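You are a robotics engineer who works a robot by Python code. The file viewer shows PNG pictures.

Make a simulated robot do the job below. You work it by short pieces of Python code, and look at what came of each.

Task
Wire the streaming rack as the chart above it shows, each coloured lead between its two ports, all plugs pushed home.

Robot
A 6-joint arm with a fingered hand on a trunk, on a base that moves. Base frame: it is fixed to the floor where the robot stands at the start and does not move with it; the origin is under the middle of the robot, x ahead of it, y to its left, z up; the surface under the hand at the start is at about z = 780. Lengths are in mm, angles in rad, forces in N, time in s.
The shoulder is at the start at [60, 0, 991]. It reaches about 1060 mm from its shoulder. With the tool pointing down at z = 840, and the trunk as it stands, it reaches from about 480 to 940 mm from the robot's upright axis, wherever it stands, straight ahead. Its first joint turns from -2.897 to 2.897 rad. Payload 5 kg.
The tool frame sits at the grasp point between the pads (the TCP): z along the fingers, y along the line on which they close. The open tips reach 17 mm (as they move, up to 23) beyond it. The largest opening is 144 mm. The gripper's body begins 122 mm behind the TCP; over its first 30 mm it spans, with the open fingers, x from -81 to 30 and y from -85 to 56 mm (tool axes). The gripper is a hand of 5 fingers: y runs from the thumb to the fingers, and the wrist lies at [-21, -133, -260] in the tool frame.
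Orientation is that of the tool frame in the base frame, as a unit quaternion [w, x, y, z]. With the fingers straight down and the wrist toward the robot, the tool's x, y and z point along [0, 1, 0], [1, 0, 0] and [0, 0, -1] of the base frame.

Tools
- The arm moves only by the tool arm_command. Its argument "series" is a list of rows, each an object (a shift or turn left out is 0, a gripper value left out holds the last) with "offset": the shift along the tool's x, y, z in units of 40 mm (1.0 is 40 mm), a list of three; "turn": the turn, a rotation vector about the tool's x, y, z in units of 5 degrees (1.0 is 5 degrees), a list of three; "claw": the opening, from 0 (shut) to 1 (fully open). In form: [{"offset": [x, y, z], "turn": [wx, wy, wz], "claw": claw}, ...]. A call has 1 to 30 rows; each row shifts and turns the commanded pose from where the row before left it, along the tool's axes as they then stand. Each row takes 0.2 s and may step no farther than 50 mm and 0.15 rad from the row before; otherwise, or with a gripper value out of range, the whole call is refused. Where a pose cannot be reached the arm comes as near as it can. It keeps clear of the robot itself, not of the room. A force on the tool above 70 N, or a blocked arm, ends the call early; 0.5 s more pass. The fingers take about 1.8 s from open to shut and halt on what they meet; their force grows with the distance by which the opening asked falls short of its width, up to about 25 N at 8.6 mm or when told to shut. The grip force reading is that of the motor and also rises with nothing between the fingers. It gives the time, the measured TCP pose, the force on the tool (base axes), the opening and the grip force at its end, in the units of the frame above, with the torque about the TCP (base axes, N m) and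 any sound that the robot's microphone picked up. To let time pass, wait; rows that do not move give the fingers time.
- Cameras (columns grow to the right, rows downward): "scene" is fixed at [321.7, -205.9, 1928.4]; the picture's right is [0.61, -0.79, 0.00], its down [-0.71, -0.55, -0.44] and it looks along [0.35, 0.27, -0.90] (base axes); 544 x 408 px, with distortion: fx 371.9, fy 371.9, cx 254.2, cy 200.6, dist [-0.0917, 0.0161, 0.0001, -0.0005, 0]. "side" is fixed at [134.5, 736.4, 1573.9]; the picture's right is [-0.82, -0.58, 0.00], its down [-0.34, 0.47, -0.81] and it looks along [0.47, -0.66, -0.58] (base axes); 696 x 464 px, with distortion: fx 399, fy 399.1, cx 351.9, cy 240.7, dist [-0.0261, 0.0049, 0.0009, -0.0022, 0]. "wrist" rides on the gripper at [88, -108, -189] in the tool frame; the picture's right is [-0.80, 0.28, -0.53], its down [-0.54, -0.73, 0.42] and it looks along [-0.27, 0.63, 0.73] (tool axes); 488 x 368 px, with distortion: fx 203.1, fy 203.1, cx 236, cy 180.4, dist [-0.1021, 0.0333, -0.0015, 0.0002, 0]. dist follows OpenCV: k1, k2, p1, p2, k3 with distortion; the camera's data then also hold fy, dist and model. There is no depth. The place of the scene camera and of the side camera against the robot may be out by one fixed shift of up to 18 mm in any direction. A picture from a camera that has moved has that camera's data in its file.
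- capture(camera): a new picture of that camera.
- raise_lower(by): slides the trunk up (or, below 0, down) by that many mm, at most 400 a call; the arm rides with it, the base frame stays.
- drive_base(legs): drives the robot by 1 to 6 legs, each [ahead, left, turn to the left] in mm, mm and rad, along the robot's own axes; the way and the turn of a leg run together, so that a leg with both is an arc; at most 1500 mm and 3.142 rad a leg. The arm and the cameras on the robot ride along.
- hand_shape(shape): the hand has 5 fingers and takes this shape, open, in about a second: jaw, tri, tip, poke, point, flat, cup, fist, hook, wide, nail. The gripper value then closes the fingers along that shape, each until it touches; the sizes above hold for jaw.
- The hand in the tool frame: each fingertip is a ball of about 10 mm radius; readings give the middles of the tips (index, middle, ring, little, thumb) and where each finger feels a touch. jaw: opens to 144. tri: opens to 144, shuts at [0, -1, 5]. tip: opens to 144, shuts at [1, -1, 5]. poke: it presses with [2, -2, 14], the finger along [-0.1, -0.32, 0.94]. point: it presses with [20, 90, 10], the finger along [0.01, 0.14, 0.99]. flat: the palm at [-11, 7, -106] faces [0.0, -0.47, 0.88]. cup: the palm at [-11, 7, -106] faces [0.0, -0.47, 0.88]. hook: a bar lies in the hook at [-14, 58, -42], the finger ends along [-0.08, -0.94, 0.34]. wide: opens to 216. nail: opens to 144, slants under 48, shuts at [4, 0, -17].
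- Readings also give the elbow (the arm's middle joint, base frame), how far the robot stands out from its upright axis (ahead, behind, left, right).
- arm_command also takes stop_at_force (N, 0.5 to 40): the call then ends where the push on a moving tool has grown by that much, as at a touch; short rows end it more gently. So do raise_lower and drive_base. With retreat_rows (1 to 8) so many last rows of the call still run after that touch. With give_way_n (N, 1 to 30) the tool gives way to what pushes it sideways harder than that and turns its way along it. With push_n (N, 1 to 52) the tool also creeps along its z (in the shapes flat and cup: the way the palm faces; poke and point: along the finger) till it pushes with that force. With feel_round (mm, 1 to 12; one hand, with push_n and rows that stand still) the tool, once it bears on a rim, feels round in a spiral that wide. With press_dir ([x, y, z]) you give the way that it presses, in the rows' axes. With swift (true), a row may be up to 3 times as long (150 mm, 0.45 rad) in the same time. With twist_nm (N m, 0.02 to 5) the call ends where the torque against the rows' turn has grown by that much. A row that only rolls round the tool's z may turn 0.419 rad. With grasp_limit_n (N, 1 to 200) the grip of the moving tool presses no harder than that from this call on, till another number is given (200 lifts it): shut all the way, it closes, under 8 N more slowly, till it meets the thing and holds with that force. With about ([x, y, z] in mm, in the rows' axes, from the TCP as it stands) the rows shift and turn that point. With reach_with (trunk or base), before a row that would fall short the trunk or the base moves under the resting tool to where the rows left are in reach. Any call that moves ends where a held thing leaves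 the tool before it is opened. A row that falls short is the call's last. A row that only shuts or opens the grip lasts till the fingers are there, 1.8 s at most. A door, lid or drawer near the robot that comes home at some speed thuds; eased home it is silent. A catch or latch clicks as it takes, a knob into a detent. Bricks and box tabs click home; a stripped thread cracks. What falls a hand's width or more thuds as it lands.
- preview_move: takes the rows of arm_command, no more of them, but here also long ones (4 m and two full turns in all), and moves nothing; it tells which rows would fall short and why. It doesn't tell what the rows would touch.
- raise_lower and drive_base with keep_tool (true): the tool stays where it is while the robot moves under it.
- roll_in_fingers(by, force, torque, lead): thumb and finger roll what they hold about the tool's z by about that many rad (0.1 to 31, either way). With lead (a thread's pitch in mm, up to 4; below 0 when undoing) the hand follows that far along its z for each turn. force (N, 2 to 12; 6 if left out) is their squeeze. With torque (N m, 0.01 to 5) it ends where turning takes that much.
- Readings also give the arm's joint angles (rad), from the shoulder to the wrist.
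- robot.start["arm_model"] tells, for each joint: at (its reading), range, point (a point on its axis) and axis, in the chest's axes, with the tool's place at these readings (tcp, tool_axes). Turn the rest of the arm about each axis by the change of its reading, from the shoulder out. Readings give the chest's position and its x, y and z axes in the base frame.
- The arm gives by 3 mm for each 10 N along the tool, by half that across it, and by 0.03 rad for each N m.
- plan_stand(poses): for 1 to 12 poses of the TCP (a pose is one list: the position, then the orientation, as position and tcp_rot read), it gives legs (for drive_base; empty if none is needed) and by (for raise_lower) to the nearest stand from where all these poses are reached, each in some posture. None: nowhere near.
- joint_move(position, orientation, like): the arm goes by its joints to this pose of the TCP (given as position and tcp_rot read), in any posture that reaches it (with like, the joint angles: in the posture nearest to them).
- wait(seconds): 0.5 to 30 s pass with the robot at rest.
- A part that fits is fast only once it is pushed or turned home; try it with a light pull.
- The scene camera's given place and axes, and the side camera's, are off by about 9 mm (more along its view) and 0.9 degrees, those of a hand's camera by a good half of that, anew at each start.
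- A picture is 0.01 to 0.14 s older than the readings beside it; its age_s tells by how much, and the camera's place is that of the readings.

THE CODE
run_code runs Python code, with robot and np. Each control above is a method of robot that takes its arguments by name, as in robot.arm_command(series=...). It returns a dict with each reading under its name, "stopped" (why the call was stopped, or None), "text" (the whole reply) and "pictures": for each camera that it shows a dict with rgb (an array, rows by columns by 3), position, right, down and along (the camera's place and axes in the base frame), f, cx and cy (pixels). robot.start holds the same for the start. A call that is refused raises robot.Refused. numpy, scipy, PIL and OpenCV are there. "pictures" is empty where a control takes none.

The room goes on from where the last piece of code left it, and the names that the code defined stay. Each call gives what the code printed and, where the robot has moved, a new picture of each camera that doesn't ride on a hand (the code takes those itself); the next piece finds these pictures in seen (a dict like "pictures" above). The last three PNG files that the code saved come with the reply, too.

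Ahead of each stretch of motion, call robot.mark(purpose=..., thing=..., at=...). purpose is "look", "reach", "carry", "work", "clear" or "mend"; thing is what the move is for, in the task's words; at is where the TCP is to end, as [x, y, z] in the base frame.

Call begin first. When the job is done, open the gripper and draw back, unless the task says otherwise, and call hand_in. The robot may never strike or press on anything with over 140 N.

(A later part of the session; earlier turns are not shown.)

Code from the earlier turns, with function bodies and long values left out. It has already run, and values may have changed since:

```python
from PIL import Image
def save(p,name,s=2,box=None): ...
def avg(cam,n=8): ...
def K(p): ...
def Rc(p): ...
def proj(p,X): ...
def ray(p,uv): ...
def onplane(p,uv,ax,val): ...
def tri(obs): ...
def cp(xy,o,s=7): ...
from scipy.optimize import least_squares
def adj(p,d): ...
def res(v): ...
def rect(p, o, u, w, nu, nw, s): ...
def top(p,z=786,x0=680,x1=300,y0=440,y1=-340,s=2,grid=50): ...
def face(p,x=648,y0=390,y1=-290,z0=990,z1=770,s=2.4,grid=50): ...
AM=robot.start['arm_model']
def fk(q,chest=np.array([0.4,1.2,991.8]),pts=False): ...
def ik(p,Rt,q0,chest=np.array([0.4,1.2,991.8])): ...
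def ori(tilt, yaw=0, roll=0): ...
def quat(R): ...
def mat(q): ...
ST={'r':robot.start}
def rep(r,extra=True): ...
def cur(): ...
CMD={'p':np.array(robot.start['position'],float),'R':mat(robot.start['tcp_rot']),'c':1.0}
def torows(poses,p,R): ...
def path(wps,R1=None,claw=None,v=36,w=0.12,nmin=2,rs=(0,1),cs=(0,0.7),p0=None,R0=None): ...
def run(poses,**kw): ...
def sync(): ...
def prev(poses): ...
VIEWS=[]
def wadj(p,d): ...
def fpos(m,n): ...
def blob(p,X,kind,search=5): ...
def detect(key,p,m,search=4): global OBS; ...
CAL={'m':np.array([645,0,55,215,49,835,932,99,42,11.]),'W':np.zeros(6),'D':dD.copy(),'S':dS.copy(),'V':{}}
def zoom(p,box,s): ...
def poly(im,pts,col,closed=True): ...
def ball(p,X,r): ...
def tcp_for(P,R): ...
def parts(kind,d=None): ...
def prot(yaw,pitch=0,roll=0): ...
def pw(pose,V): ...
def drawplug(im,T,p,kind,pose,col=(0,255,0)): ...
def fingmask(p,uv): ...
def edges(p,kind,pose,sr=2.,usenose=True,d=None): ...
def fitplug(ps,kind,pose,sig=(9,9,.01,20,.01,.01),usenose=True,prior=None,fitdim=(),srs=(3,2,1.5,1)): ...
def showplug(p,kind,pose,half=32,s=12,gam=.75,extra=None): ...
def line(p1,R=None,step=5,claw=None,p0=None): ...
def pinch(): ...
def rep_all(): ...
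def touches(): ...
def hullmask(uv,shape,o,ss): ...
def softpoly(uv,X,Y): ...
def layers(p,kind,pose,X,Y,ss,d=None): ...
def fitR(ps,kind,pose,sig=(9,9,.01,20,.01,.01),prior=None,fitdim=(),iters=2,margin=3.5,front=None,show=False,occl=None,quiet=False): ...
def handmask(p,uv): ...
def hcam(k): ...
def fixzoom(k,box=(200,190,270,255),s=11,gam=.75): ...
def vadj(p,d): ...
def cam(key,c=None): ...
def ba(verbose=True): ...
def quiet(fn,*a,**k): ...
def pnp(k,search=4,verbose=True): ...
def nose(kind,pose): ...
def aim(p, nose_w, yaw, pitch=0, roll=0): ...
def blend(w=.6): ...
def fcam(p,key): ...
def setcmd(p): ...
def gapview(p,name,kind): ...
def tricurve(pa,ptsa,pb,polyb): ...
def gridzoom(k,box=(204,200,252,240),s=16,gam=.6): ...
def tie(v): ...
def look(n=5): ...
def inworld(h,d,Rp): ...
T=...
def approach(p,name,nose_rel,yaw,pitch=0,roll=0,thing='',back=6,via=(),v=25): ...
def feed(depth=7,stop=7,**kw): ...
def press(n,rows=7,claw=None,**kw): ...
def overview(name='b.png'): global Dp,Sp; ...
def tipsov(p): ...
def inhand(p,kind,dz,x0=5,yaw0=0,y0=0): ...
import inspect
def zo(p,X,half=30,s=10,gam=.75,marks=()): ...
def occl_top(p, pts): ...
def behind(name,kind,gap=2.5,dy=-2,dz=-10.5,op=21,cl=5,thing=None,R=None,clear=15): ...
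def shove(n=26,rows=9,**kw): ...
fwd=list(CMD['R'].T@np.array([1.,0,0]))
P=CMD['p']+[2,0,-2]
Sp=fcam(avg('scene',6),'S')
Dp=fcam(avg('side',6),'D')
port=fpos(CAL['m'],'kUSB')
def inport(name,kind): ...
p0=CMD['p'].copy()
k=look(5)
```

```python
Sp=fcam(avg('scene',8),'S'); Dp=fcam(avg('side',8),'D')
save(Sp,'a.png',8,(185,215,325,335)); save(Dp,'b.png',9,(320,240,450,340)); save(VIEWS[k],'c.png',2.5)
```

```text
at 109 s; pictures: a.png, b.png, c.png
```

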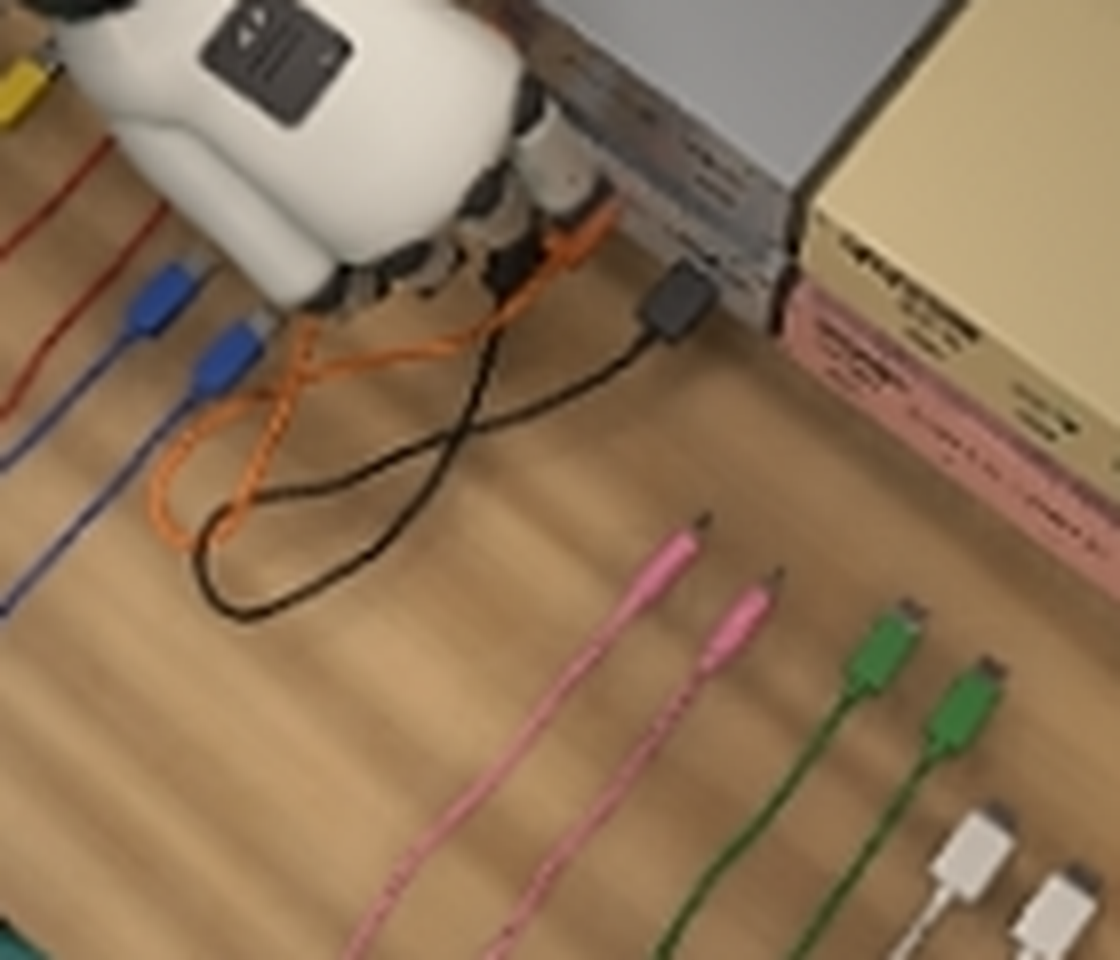

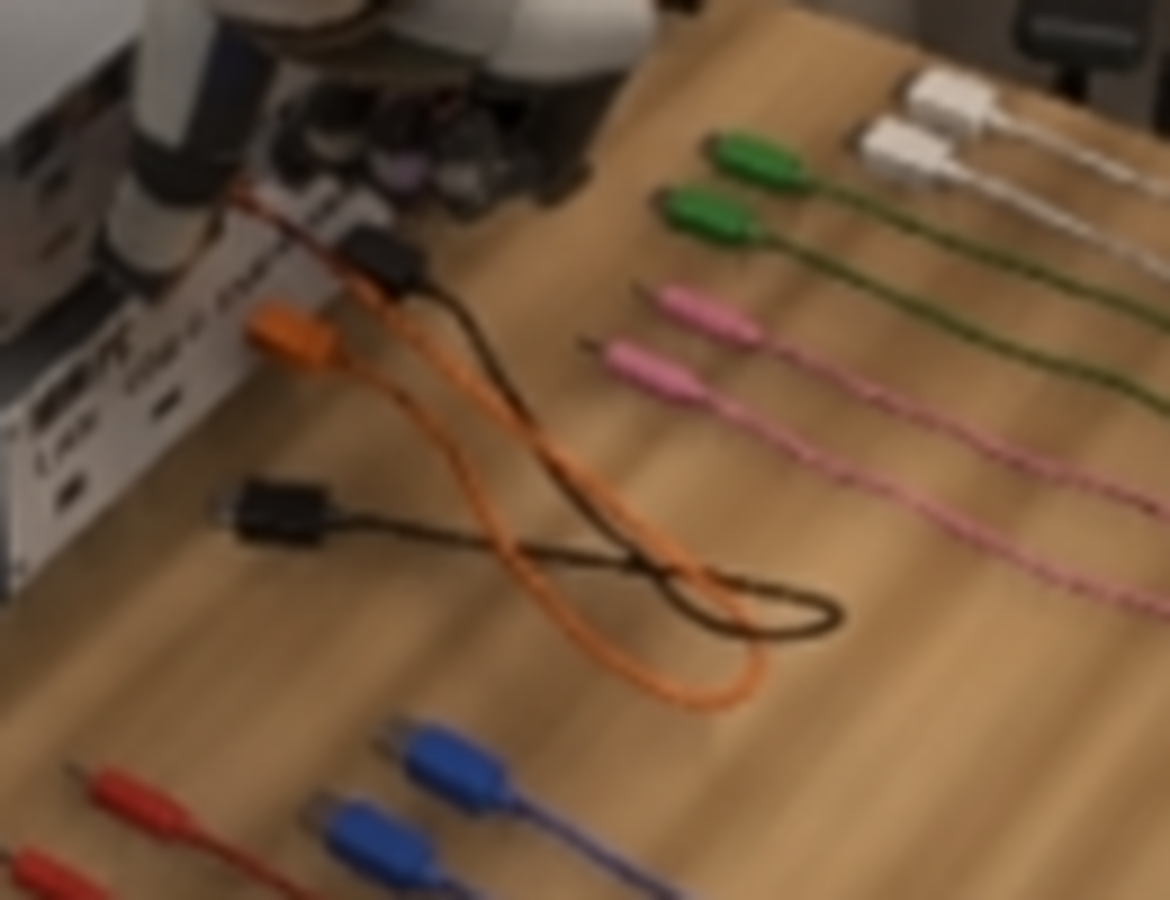

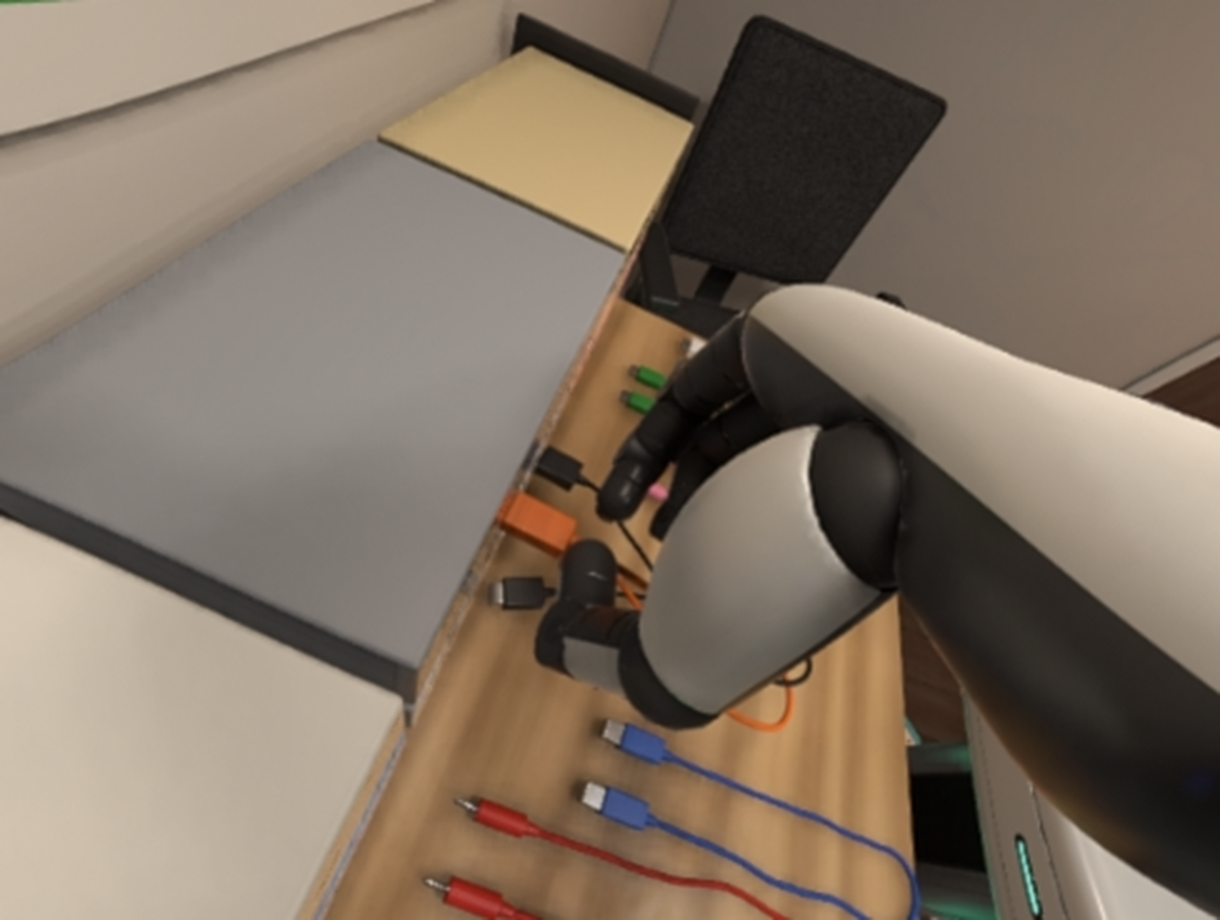

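```python
sync(); p0=CMD['p'].copy()
robot.mark(purpose='clear',thing='orange lead',at=[570.,78.,945.])
CMD['p']=p0+[5,3,-1]
ps=path([p0+[-10,3,1],p0+[-22,2,22],[560,40,948],[553,-12,915],[552,-17,862]],ori(15,0),claw=20/140,v=30)
r=run(ps)
k=look(6); p=pnp(k)
Image.fromarray(np.hstack([gapview(p,'kUSB','usb'),gapview(p,'mUB','usb'),gapview(p,'mVID','hdmi')])).save('a.png'); save(VIEWS[k],'b.png',2.5)
```

```text
t 110.9 p [552.8, -17.4, 863.7] F [0.3, 1.4, 0.2] T [0.01, 0.0, -0.02] open 19.8 grip 0.1 stop None
  > joints allow a turn about the tool's z of: [2.269, -1.222]
   meas-cmd [ 0.8 -0.4  1.7] deg [ 0.21 -0.17  0.14] tips [3.6, 20.3, -15.7] [3.3, -20.7, -18.7]
pnp 40 6 d [ 0.11 -0.98  0.16] sd [0.08 0.09 0.12] rms 0.12 true tcp [552.14 -17.79 863.4 ] cmd [552. -17. 862.]
at 111 s; pictures: scene, side, a.png, b.png
```

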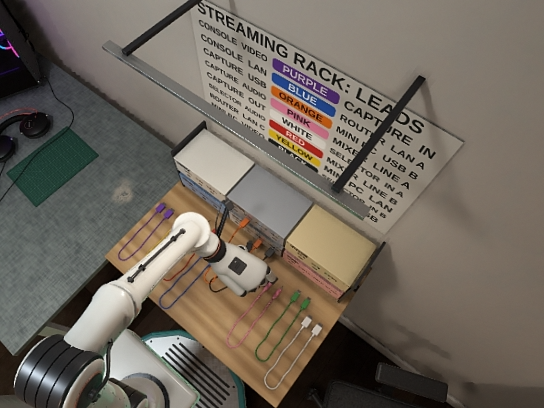

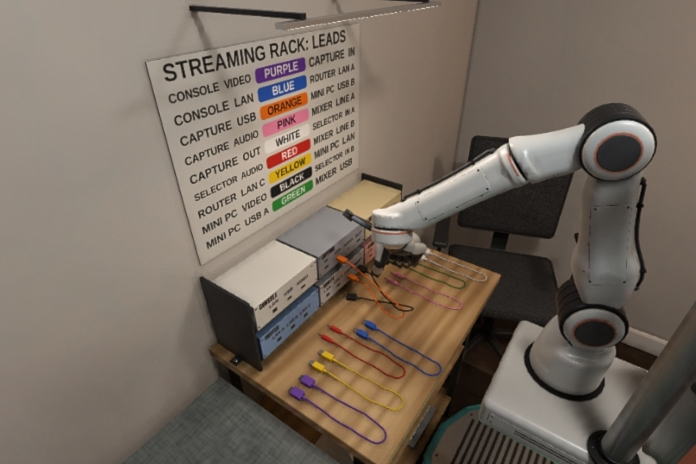

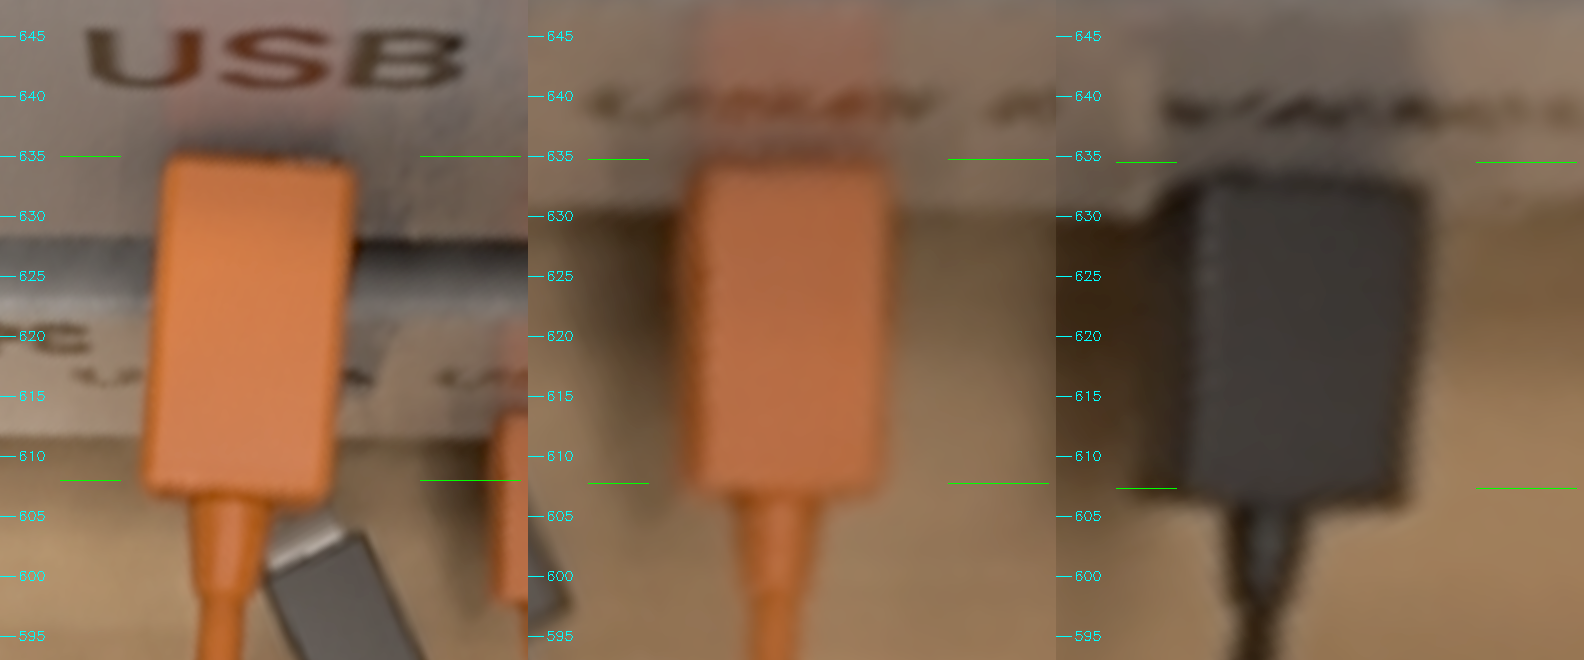

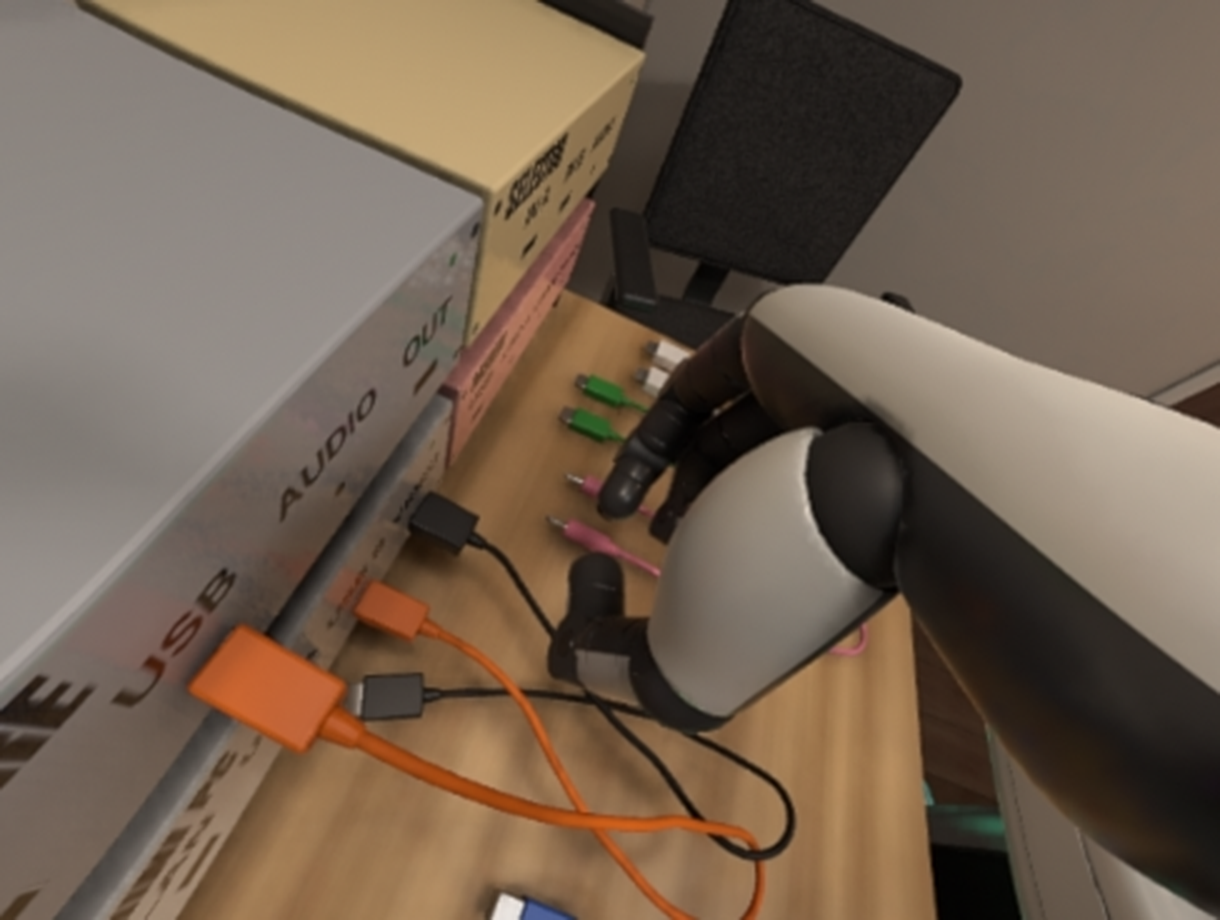

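```python
setcmd(p); port=fpos(CAL['m'],'mVID')
robot.mark(purpose='work',thing='black lead, plug in mini PC VIDEO',at=[598.,float(port[1]-1),823.])
P=np.array([591,port[1]-1,823.5]); R=ori(15,0)
r=run(path([[578,port[1]-1,843],P],R,v=16)+[(P+[2,0,0],R,5/140)]); touches()
r=shove(22,8)
k=look(5)
Image.fromarray(np.hstack([fixzoom(k,(195,180,275,260),11)])).save('a.png')
```

```text
t 112.5 p [592.8, -15.7, 824.6] F [0.0, 0.8, 0.2] T [-0.02, -0.01, 0.02] open 7.6 grip 0.1 stop None
  > joints allow a turn about the tool's z of: [2.269, -1.222]
   meas-cmd [-0.2   0.44  1.1 ] deg [-0.36  0.3   0.07] tips [4.8, 14.5, -14.6] [3.1, -14.9, -18.0]
t 114.4 p [600.0, -16.8, 824.0] F [-23.6, 1.6, 2.5] T [0.03, -0.27, 0.02] open 5.3 grip 0.1 stop None
  > mean force: [-17.2, 0.9, 2.04]
  > touch: [[10.3, 6.2, -6.4], -, -, -, [10.2, -9.8, -10.9]]
  > joints allow a turn about the tool's z of: [2.269, -1.222]
   meas-cmd [ 7.   -0.66  0.5 ] deg [-0.3   0.18 -0.39] tips [4.2, 13.0, -15.6] [2.6, -13.8, -17.6]
touch world [[608.3, -23.0, 832.9], None, None, None, [607.1, -7.0, 837.1]]
at 114 s; pictures: scene, side, a.png
```

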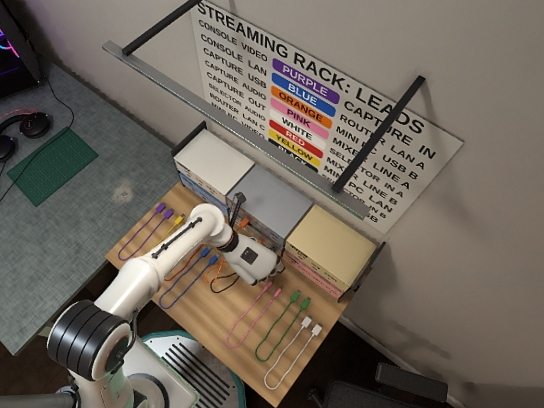

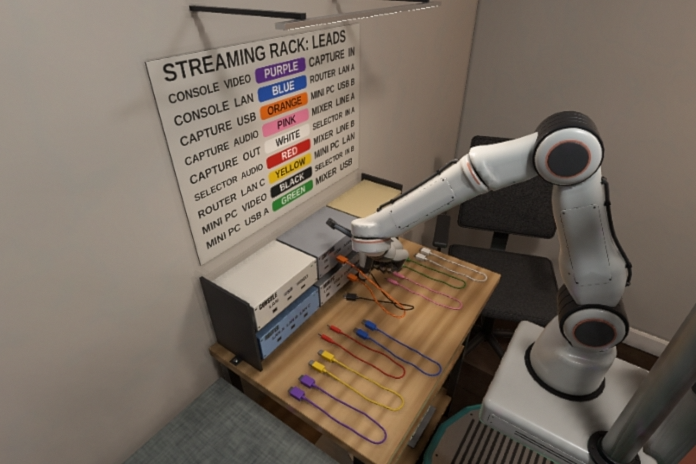

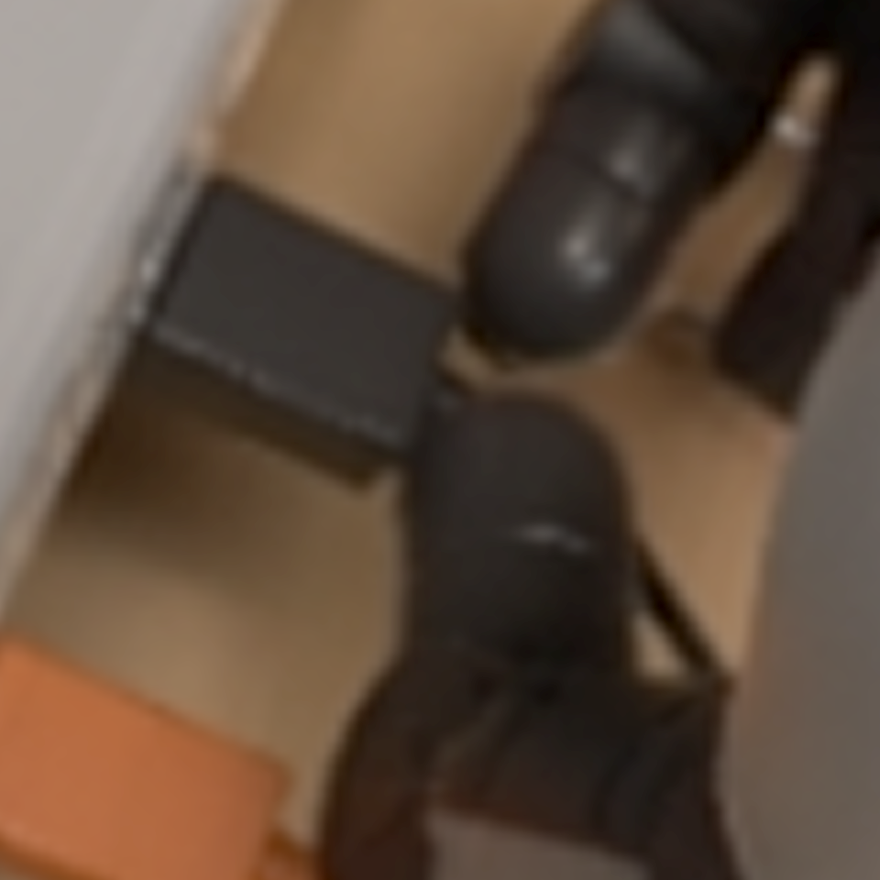

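```python
p40=cam(40)
im=top(p40,z=782.3,x0=640,x1=380,y0=130,y1=-130,s=4,grid=20)
Dp=fcam(avg('side',8),'D')
im2=top(Dp,z=782.3,x0=640,x1=380,y0=130,y1=-130,s=4,grid=20)
Image.fromarray(np.hstack([im,im2])).save('a.png')
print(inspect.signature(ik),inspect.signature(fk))
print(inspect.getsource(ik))
```

```text
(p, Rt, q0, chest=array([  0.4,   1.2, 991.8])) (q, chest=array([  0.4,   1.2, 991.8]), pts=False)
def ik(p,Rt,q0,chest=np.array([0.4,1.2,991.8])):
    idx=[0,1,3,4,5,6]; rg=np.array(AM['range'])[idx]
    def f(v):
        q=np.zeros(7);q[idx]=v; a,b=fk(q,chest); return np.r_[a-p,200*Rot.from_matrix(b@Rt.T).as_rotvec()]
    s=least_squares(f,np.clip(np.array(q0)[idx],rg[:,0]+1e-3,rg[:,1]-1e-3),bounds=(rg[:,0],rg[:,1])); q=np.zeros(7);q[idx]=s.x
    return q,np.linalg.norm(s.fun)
at 114 s; pictures: none, as the robot has not moved
```

View a.png

```text
The path a.png is not an absolute path, it should start with `/`. Maybe you meant /a.png?
```

```python
import os; print(os.getcwd())
Image.fromarray(np.hstack([im,im2])).resize((1800,900),Image.LANCZOS).save('b.png')
q0=ST['r']['joint angles'] if 'joint angles' in ST['r'] else None
print([k for k in ST['r'].keys()])
```

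```text
/workdir/runs/start0
['stopped', 'text', 'time', 'position', 'tcp_rot', 'contact_force', 'mean force', 'torque', 'opening', 'grasp_force', 'shape', 'fingertips', 'touch', 'joint angles', 'elbow', "joints allow a turn about the tool's z of", 'trunk travel left (down, up)', 'robot x, y, heading', 'stands out', 'chest position', 'chest axes', 'pictures']
at 114 s; pictures: b.png
```

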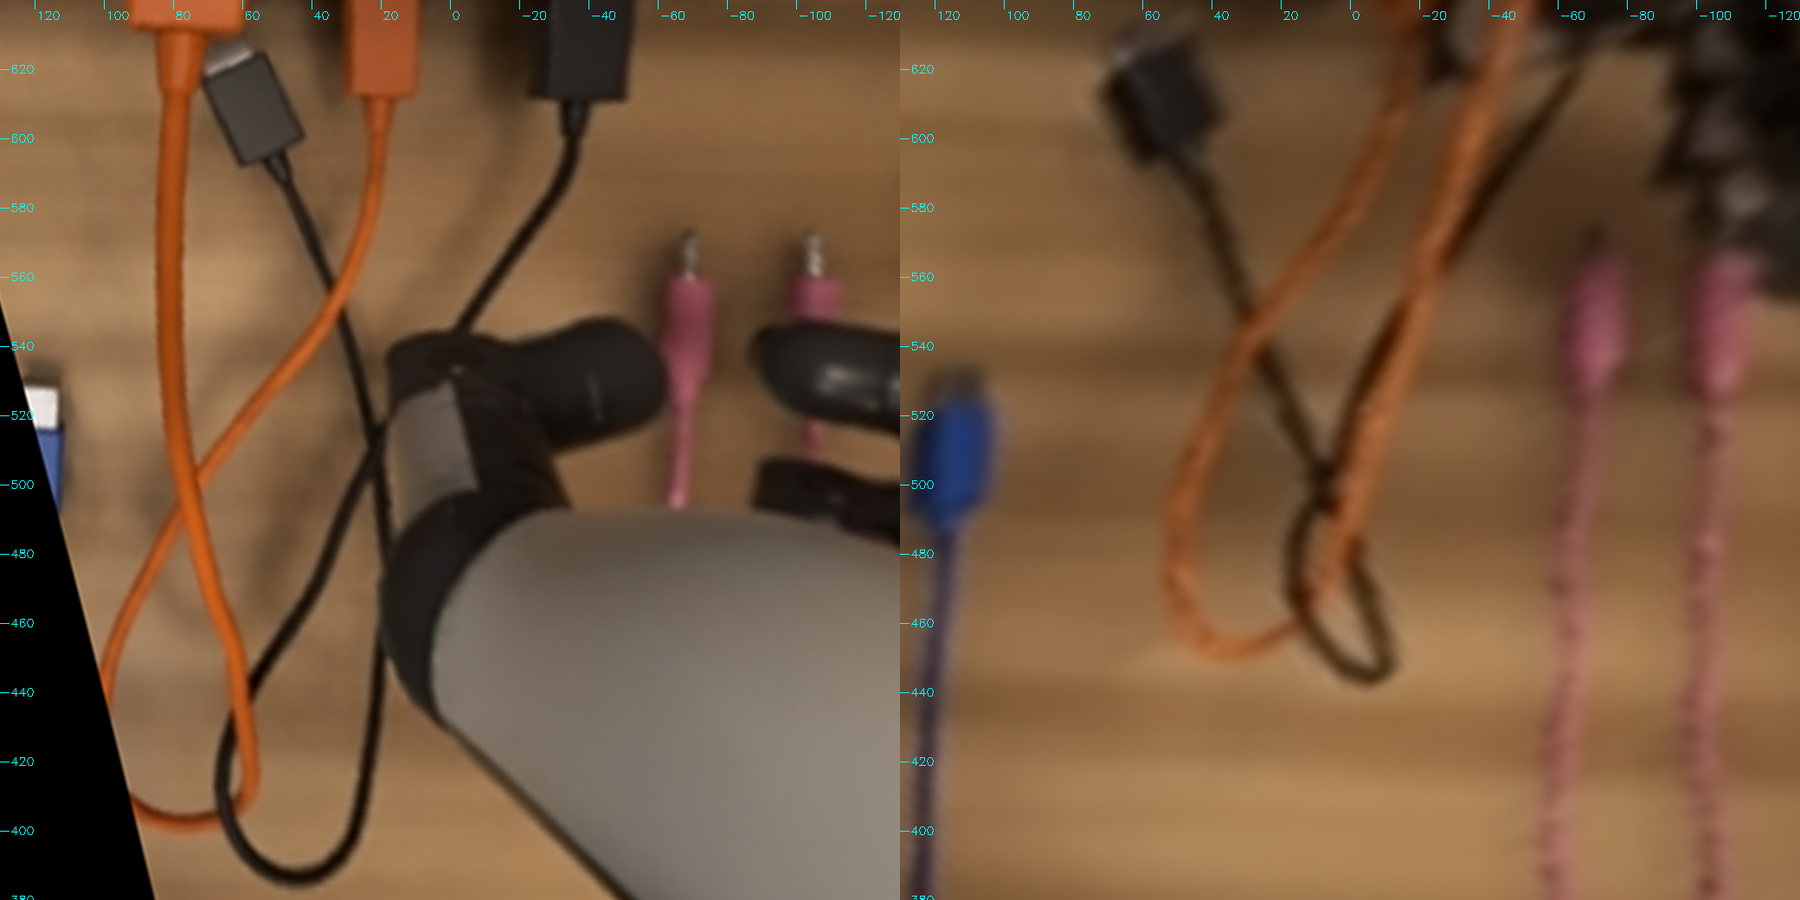

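```python
from scipy.interpolate import CubicSpline
def polyd(U,Q):
    A=Q[:-1]; B=Q[1:]; D=B-A
    t=np.clip(((U[:,None]-A)*D).sum(2)/((D*D).sum(1)+1e-9),0,1)
    return np.linalg.norm(U[:,None]-(A+t[...,None]*D),axis=2).min(1)
def fitcable(views,X0,fixends=(True,True),sm=.15):
    X0=np.array(X0,float); n=len(X0); u=np.linspace(0,1,n); uu=np.linspace(0,1,120)
    def f(v):
        X=v.reshape(n,3); C=CubicSpline(u,X)(uu); r=[]
        for p,U in views: r.append(polyd(U,proj(p,C))/.5)
        d=np.linalg.norm(np.diff(X,axis=0),axis=1); r.append((d-d.mean())/3); r.append(np.diff(X,3,axis=0).ravel()*sm)
        r.append(np.minimum(C[:,2]-782.3,0))
        for i,e in zip((0,-1),fixends):
            if e: r.append((X[i]-X0[i])/1.)
        r.append((X-X0).ravel()/60)
        return np.concatenate(r)
    s=least_squares(f,X0.ravel()); X=s.x.reshape(n,3); print('len',np.linalg.norm(np.diff(CubicSpline(u,X)(uu),axis=0),axis=1).sum(),'rms',np.sqrt((s.fun**2).mean())); return X
Us=np.array([(650,335),(600,380),(530,410),(465,432),(400,455),(330,488),(255,498),(215,520),(200,560),(215,600),(250,617),(320,585),(380,550),(430,485),(465,430),(490,350),(500,300)])/8+[185,215]-.5
Uw=np.array([(485,543),(510,570),(550,635),(590,695),(640,745),(700,825),(735,852),(765,855),(790,820),(775,780),(735,755),(690,735),(640,712),(590,698),(520,692),(440,694)])/2.5-.5
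Ud=np.array([(425,283),(460,310),(520,415),(600,520),(660,580),(720,625),(790,635),(840,618),(800,598),(720,585),(640,565),(500,545),(340,520)])/9+[320,240]-.5
X0=[(598,-14,835),(570,-5,825),(540,10,812),(510,25,808),(480,42,810),(450,60,818),(425,62,830),(418,42,835),(445,28,822),(475,22,808),(505,22,797),(535,27,789),(562,37,785),(588,48,785.5)]
XB=fitcable([(Sp,Us),(p40,Uw),(Dp,Ud)],X0); print(XB)
print(ST['r']['joint angles'])
for P,t,yw in [((470,20,800),15,0),((400,-20,800),10,0),((360,-40,800),5,0),((360,-40,800),15,0),((330,-60,800),5,0),((380,-100,800),15,0)]:
    q=np.array(ST['r']['joint angles']); 
    if len(q)==6: q=np.insert(q,2,0)
    print(P,t,ik(np.array(P,float),ori(t,yw),q))
```

```text
len 407.786884147506 rms 0.6216795687929868
[[599.7  -13.72 835.3 ]
 [570.4   -2.77 824.2 ]
 [542.92  15.21 818.29]
 [513.41  32.06 818.96]
 [484.25  49.28 823.87]
 [459.21  67.66 831.84]
 [434.77  66.91 837.48]
 [423.59  46.51 833.  ]
 [437.38  31.35 820.41]
 [465.59  25.42 805.64]
 [497.03  21.35 794.75]
 [528.7   24.96 787.58]
 [559.31  35.4  784.02]
 [589.37  48.79 785.85]]
[-0.253, 0.295, 0.0, 2.019, -1.185, 1.155, 2.159]
(470, 20, 800) 15 (array([-0.44,  0.09,  0.  ,  2.38, -1.18,  1.15,  2.4 ]), np.float64(2.8104078122889814e-13))
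(400, -20, 800) 10 (array([-0.39, -0.09,  0.  ,  2.55, -1.13,  1.16,  2.28]), np.float64(3.82771370444154e-13))
(360, -40, 800) 5 (array([-0.34, -0.12,  0.  ,  2.57, -1.08,  1.24,  2.1 ]), np.float64(9.73839650987084))
(360, -40, 800) 15 (array([-0.4 , -0.1 ,  0.  ,  2.57, -1.13,  1.25,  2.27]), np.float64(33.78269198523752))
(330, -60, 800) 5 (array([-0.29, -0.13,  0.  ,  2.57, -1.07,  1.3 ,  2.01]), np.float64(29.336313845662186))
(380, -100, 800) 15 (array([-0.14, -0.12,  0.  ,  2.57, -1.17,  1.09,  2.16]), np.float64(31.921359498980753))
at 114 s; pictures: none, as the robot has not moved
```

```python
print(np.array(ST['r']['fingertips']))
for i,v in enumerate(VIEWS):
    if 'tips' in v and i in (10,14,18,22,24,26,28,30,31,32,33,40): print(i,v['tcp'],v['tips'].round(0).tolist())
q=np.array(ST['r']['joint angles'])
for P,t,yw in [((598,52,780),30,0),((598,52,780),30,20),((598,52,780),35,20),((598,52,780),40,25),((610,-154,925),30,0),((548,-154,925),30,0),((610,-154,925),35,0),((610,-154,925),25,0)]:
    print(P,t,yw,ik(np.array(P,float),ori(t,yw),q))
print(AM['range'])
Image.fromarray(top(fcam(robot.start['pictures']['scene'],'S'),z=786,x0=660,x1=300)).save('c.png')
```

```text
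[[  4.2  13.  -15.6]
 [-11.9  -6.4 -66.9]
 [-36.1 -10.5 -78. ]
 [-51.6 -10.6 -88.2]
 [  2.6 -13.8 -17.6]]
10 [507.04   3.02 807.88] [[2.0, 8.0, 7.0], [-12.0, -4.0, -67.0], [-35.0, -11.0, -79.0], [-53.0, -12.0, -88.0], [0.0, -11.0, 5.0]]
14 [501.18   3.63 791.67] [[2.0, 24.0, -16.0], [-12.0, -4.0, -68.0], [-35.0, -10.0, -79.0], [-52.0, -12.0, -88.0], [3.0, -26.0, -18.0]]
18 [510.57  30.97 825.72] [[5.0, 15.0, -16.0], [-12.0, -3.0, -83.0], [-35.0, -6.0, -93.0], [-53.0, -8.0, -100.0], [2.0, -18.0, -18.0]]
22 [560.71  79.4  815.02] [[1.0, 19.0, 5.0], [-13.0, -5.0, -68.0], [-36.0, -11.0, -79.0], [-50.0, -12.0, -88.0], [1.0, -24.0, 3.0]]
24 [559.05  76.98 798.18] [[2.0, 15.0, 6.0], [-11.0, -4.0, -79.0], [-34.0, -8.0, -90.0], [-52.0, -8.0, -98.0], [1.0, -20.0, 5.0]]
26 [548.23 -14.21 849.9 ] [[1.0, 16.0, 7.0], [-12.0, -3.0, -83.0], [-36.0, -7.0, -93.0], [-52.0, -8.0, -100.0], [0.0, -19.0, 5.0]]
28 [578.48 -81.48 796.12] [[3.0, 24.0, -16.0], [-14.0, -7.0, -67.0], [-35.0, -9.0, -79.0], [-51.0, -12.0, -87.0], [3.0, -26.0, -18.0]]
30 [583.63 -60.11 777.53] [[3.0, 27.0, -16.0], [-14.0, -7.0, -67.0], [-35.0, -10.0, -78.0], [-51.0, -12.0, -87.0], [4.0, -28.0, -18.0]]
31 [580.42 -58.91 778.76] [[5.0, 14.0, -17.0], [-12.0, -5.0, -82.0], [-34.0, -9.0, -91.0], [-52.0, -9.0, -99.0], [3.0, -18.0, -18.0]]
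32 [570.93 -69.68 827.43] [[5.0, 13.0, -16.0], [-12.0, -4.0, -83.0], [-36.0, -6.0, -92.0], [-53.0, -9.0, -100.0], [4.0, -17.0, -17.0]]
33 [548.06  82.16 923.02] [[5.0, 13.0, -16.0], [-12.0, -4.0, -83.0], [-36.0, -6.0, -92.0], [-53.0, -9.0, -100.0], [2.0, -18.0, -17.0]]
40 [552.03 -16.81 863.24] [[4.0, 20.0, -16.0], [-13.0, -6.0, -67.0], [-36.0, -10.0, -78.0], [-52.0, -13.0, -88.0], [3.0, -21.0, -19.0]]
(598, 52, 780) 30 0 (array([-0.44,  0.37,  0.  ,  2.16, -1.44,  1.05,  2.81]), np.float64(3.244144344339055e-13))
(598, 52, 780) 30 20 (array([-0.34,  0.26,  0.  ,  2.34, -1.74,  0.75,  2.91]), np.float64(2.914195876847887e-13))
(598, 52, 780) 35 20 (array([-0.35,  0.25,  0.  ,  2.36, -1.8 ,  0.75,  3.  ]), np.float64(9.654992451411493))
(598, 52, 780) 40 25 (array([-0.31,  0.22,  0.  ,  2.38, -1.85,  0.68,  3.  ]), np.float64(28.87718294407687))
(610, -154, 925) 30 0 (array([ 0.05,  0.02,  0.  ,  2.17, -1.29,  0.84,  2.24]), np.float64(2.840937483009199e-13))
(548, -154, 925) 30 0 (array([ 0.06, -0.15,  0.  ,  2.35, -1.3 ,  0.83,  2.25]), np.float64(2.2208114087990959e-13))
(610, -154, 925) 35 0 (array([ 0.05, -0.01,  0.  ,  2.24, -1.41,  0.77,  2.44]), np.float64(3.420175659941382e-13))
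(610, -154, 925) 25 0 (array([ 0.05,  0.05,  0.  ,  2.1 , -1.21,  0.92,  2.06]), np.float64(3.093501503002739e-13))
[[-2.86234, 2.86234], [-1.46608, 2.05949], [0.0, 0.0], [0.03491, 2.56563], [-2.86234, 2.86234], [-2.86234, 2.86234], [-3.00197, 3.00197]]
at 114 s; pictures: c.png
```

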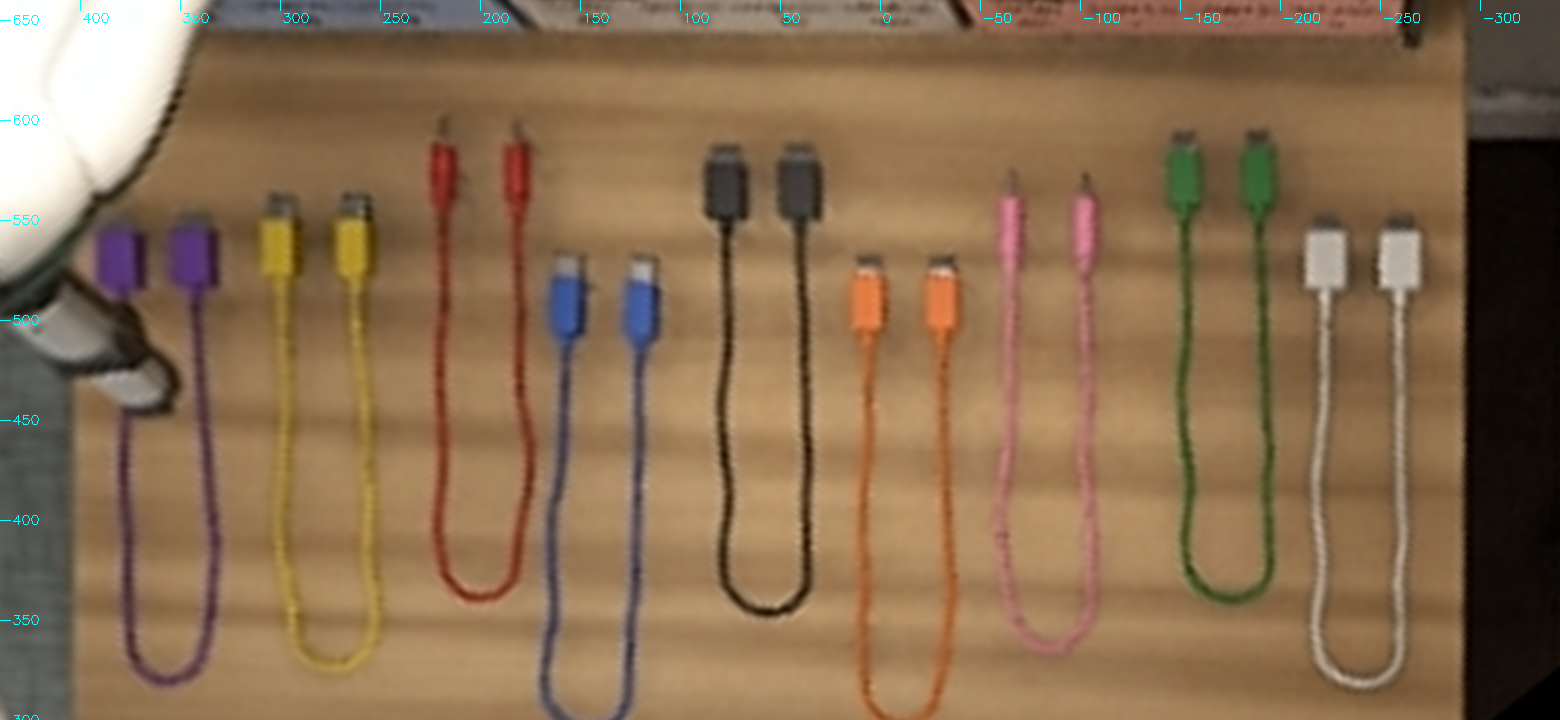

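```python
S1,D1=Sp,None
S2n=fcam(avg('scene',8),'S'); D2n=fcam(avg('side',8),'D')
pc,Rc=cur(); tp=np.array(ST['r']['fingertips'])
def ov(p,pc,Rc,tp,half=45,s=10,extra=()):
    X=pc+Rc@np.array([-20,20,-50.]); c=proj(p,X)[0]; box=(int(c[0]-half),int(c[1]-half),int(c[0]-half)+2*half,int(c[1]-half)+2*half)
    im,T=zoom(p,box,s); im=(255*(im/255.)**.6).astype(np.uint8)
    for t in tp: poly(im,T(ball(p,pc+Rc@t,10)),(0,255,255))
    for t in extra: poly(im,T(ball(p,pc+Rc@np.array(t,float),9)),(0,255,0))
    return im
ex=[(-15,48,-27),(-38,48,-31),(-58,45,-47)]
Image.fromarray(np.hstack([ov(S2n,pc,Rc,tp,extra=ex),ov(D2n,pc,Rc,tp,extra=ex)])).save('a.png')
w=avg('wrist',4); im,T=zoom(w,(180,100,400,300),5); im=(255*(im/255.)**.55).astype(np.uint8)
for t in tp: poly(im,T(ball(w,pc+Rc@t,10)),(0,255,255))
for t in ex: poly(im,T(ball(w,pc+Rc@np.array(t,float),9)),(0,255,0))
Image.fromarray(im).save('b.png')
```

```text
Traceback (most recent call last):
  File "code87", line 12, in <module>
    Image.fromarray(np.hstack([ov(S2n,pc,Rc,tp,extra=ex),ov(D2n,pc,Rc,tp,extra=ex)])).save('a.png')
                               ~~^^^^^^^^^^^^^^^^^^^^^^^
  File "code87", line 6, in ov
    X=pc+Rc@np.array([-20,20,-50.]); c=proj(p,X)[0]; box=(int(c[0]-half),int(c[1]-half),int(c[0]-half)+2*half,int(c[1]-half)+2*half)
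                                       ~~~~^^^^^
  File "code2", line 11, in proj
    X=np.atleast_2d(np.array(X,float)); c=(X-np.array(p['position']))@Rc(p).T
                                                                      ~~^^^
TypeError: 'numpy.ndarray' object is not callable
at 114 s; pictures: none, as the robot has not moved
```

```python
import linecache,re,types
src={f:''.join(linecache.getlines(f)) for f in list(linecache.cache) if f.startswith('code')}
for f,s in src.items():
    for m in re.finditer(r'^def (\w+)\(.*',s,re.M):
        if not callable(globals().get(m.group(1))) : print('clobbered',f,m.group(0))
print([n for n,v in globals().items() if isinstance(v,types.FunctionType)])
```

```text
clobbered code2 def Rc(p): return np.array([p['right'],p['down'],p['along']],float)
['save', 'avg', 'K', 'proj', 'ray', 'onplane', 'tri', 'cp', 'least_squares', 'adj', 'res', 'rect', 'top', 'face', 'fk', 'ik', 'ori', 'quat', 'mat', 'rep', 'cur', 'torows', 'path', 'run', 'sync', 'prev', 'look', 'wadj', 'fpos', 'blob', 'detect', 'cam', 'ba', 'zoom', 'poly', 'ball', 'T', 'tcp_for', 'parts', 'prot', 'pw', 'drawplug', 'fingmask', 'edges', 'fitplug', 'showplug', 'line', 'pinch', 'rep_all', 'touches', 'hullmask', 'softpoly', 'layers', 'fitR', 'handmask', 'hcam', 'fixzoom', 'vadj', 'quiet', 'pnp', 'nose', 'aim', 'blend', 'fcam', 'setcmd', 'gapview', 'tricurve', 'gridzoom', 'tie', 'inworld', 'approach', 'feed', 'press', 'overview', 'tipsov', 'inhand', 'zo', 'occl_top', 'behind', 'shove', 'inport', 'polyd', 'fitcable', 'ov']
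at 114 s; pictures: none, as the robot has not moved
```

```python
def Rc(p): return np.array([p['right'],p['down'],p['along']],float)
pc_,Rc_=cur()
def ov(p,pc,RR,tp,half=45,s=10,extra=()):
    X=pc+RR@np.array([-20,20,-50.]); c=proj(p,X)[0]; box=(int(c[0]-half),int(c[1]-half),int(c[0]-half)+2*half,int(c[1]-half)+2*half)
    im,T=zoom(p,box,s); im=(255*(im/255.)**.6).astype(np.uint8)
    for t in tp: poly(im,T(ball(p,pc+RR@t,10)),(0,255,255))
    for t in extra: poly(im,T(ball(p,pc+RR@np.array(t,float),9)),(0,255,0))
    return im
ex=[(-15,48,-27),(-38,48,-31),(-58,45,-47)]
Image.fromarray(np.hstack([ov(S2n,pc_,Rc_,tp,extra=ex),ov(D2n,pc_,Rc_,tp,extra=ex)])).save('a.png')
w=cam(40); im,T=zoom(w,(180,100,400,300),5); im=(255*(im/255.)**.55).astype(np.uint8)
for t in w['tips']: poly(im,T(ball(w,w['tcp']+w['R']@t,10)),(0,255,255))
for t in ex: poly(im,T(ball(w,w['tcp']+w['R']@np.array(t,float),9)),(0,255,0))
Image.fromarray(im).save('b.png')
```

```text
at 114 s; pictures: a.png, b.png
```

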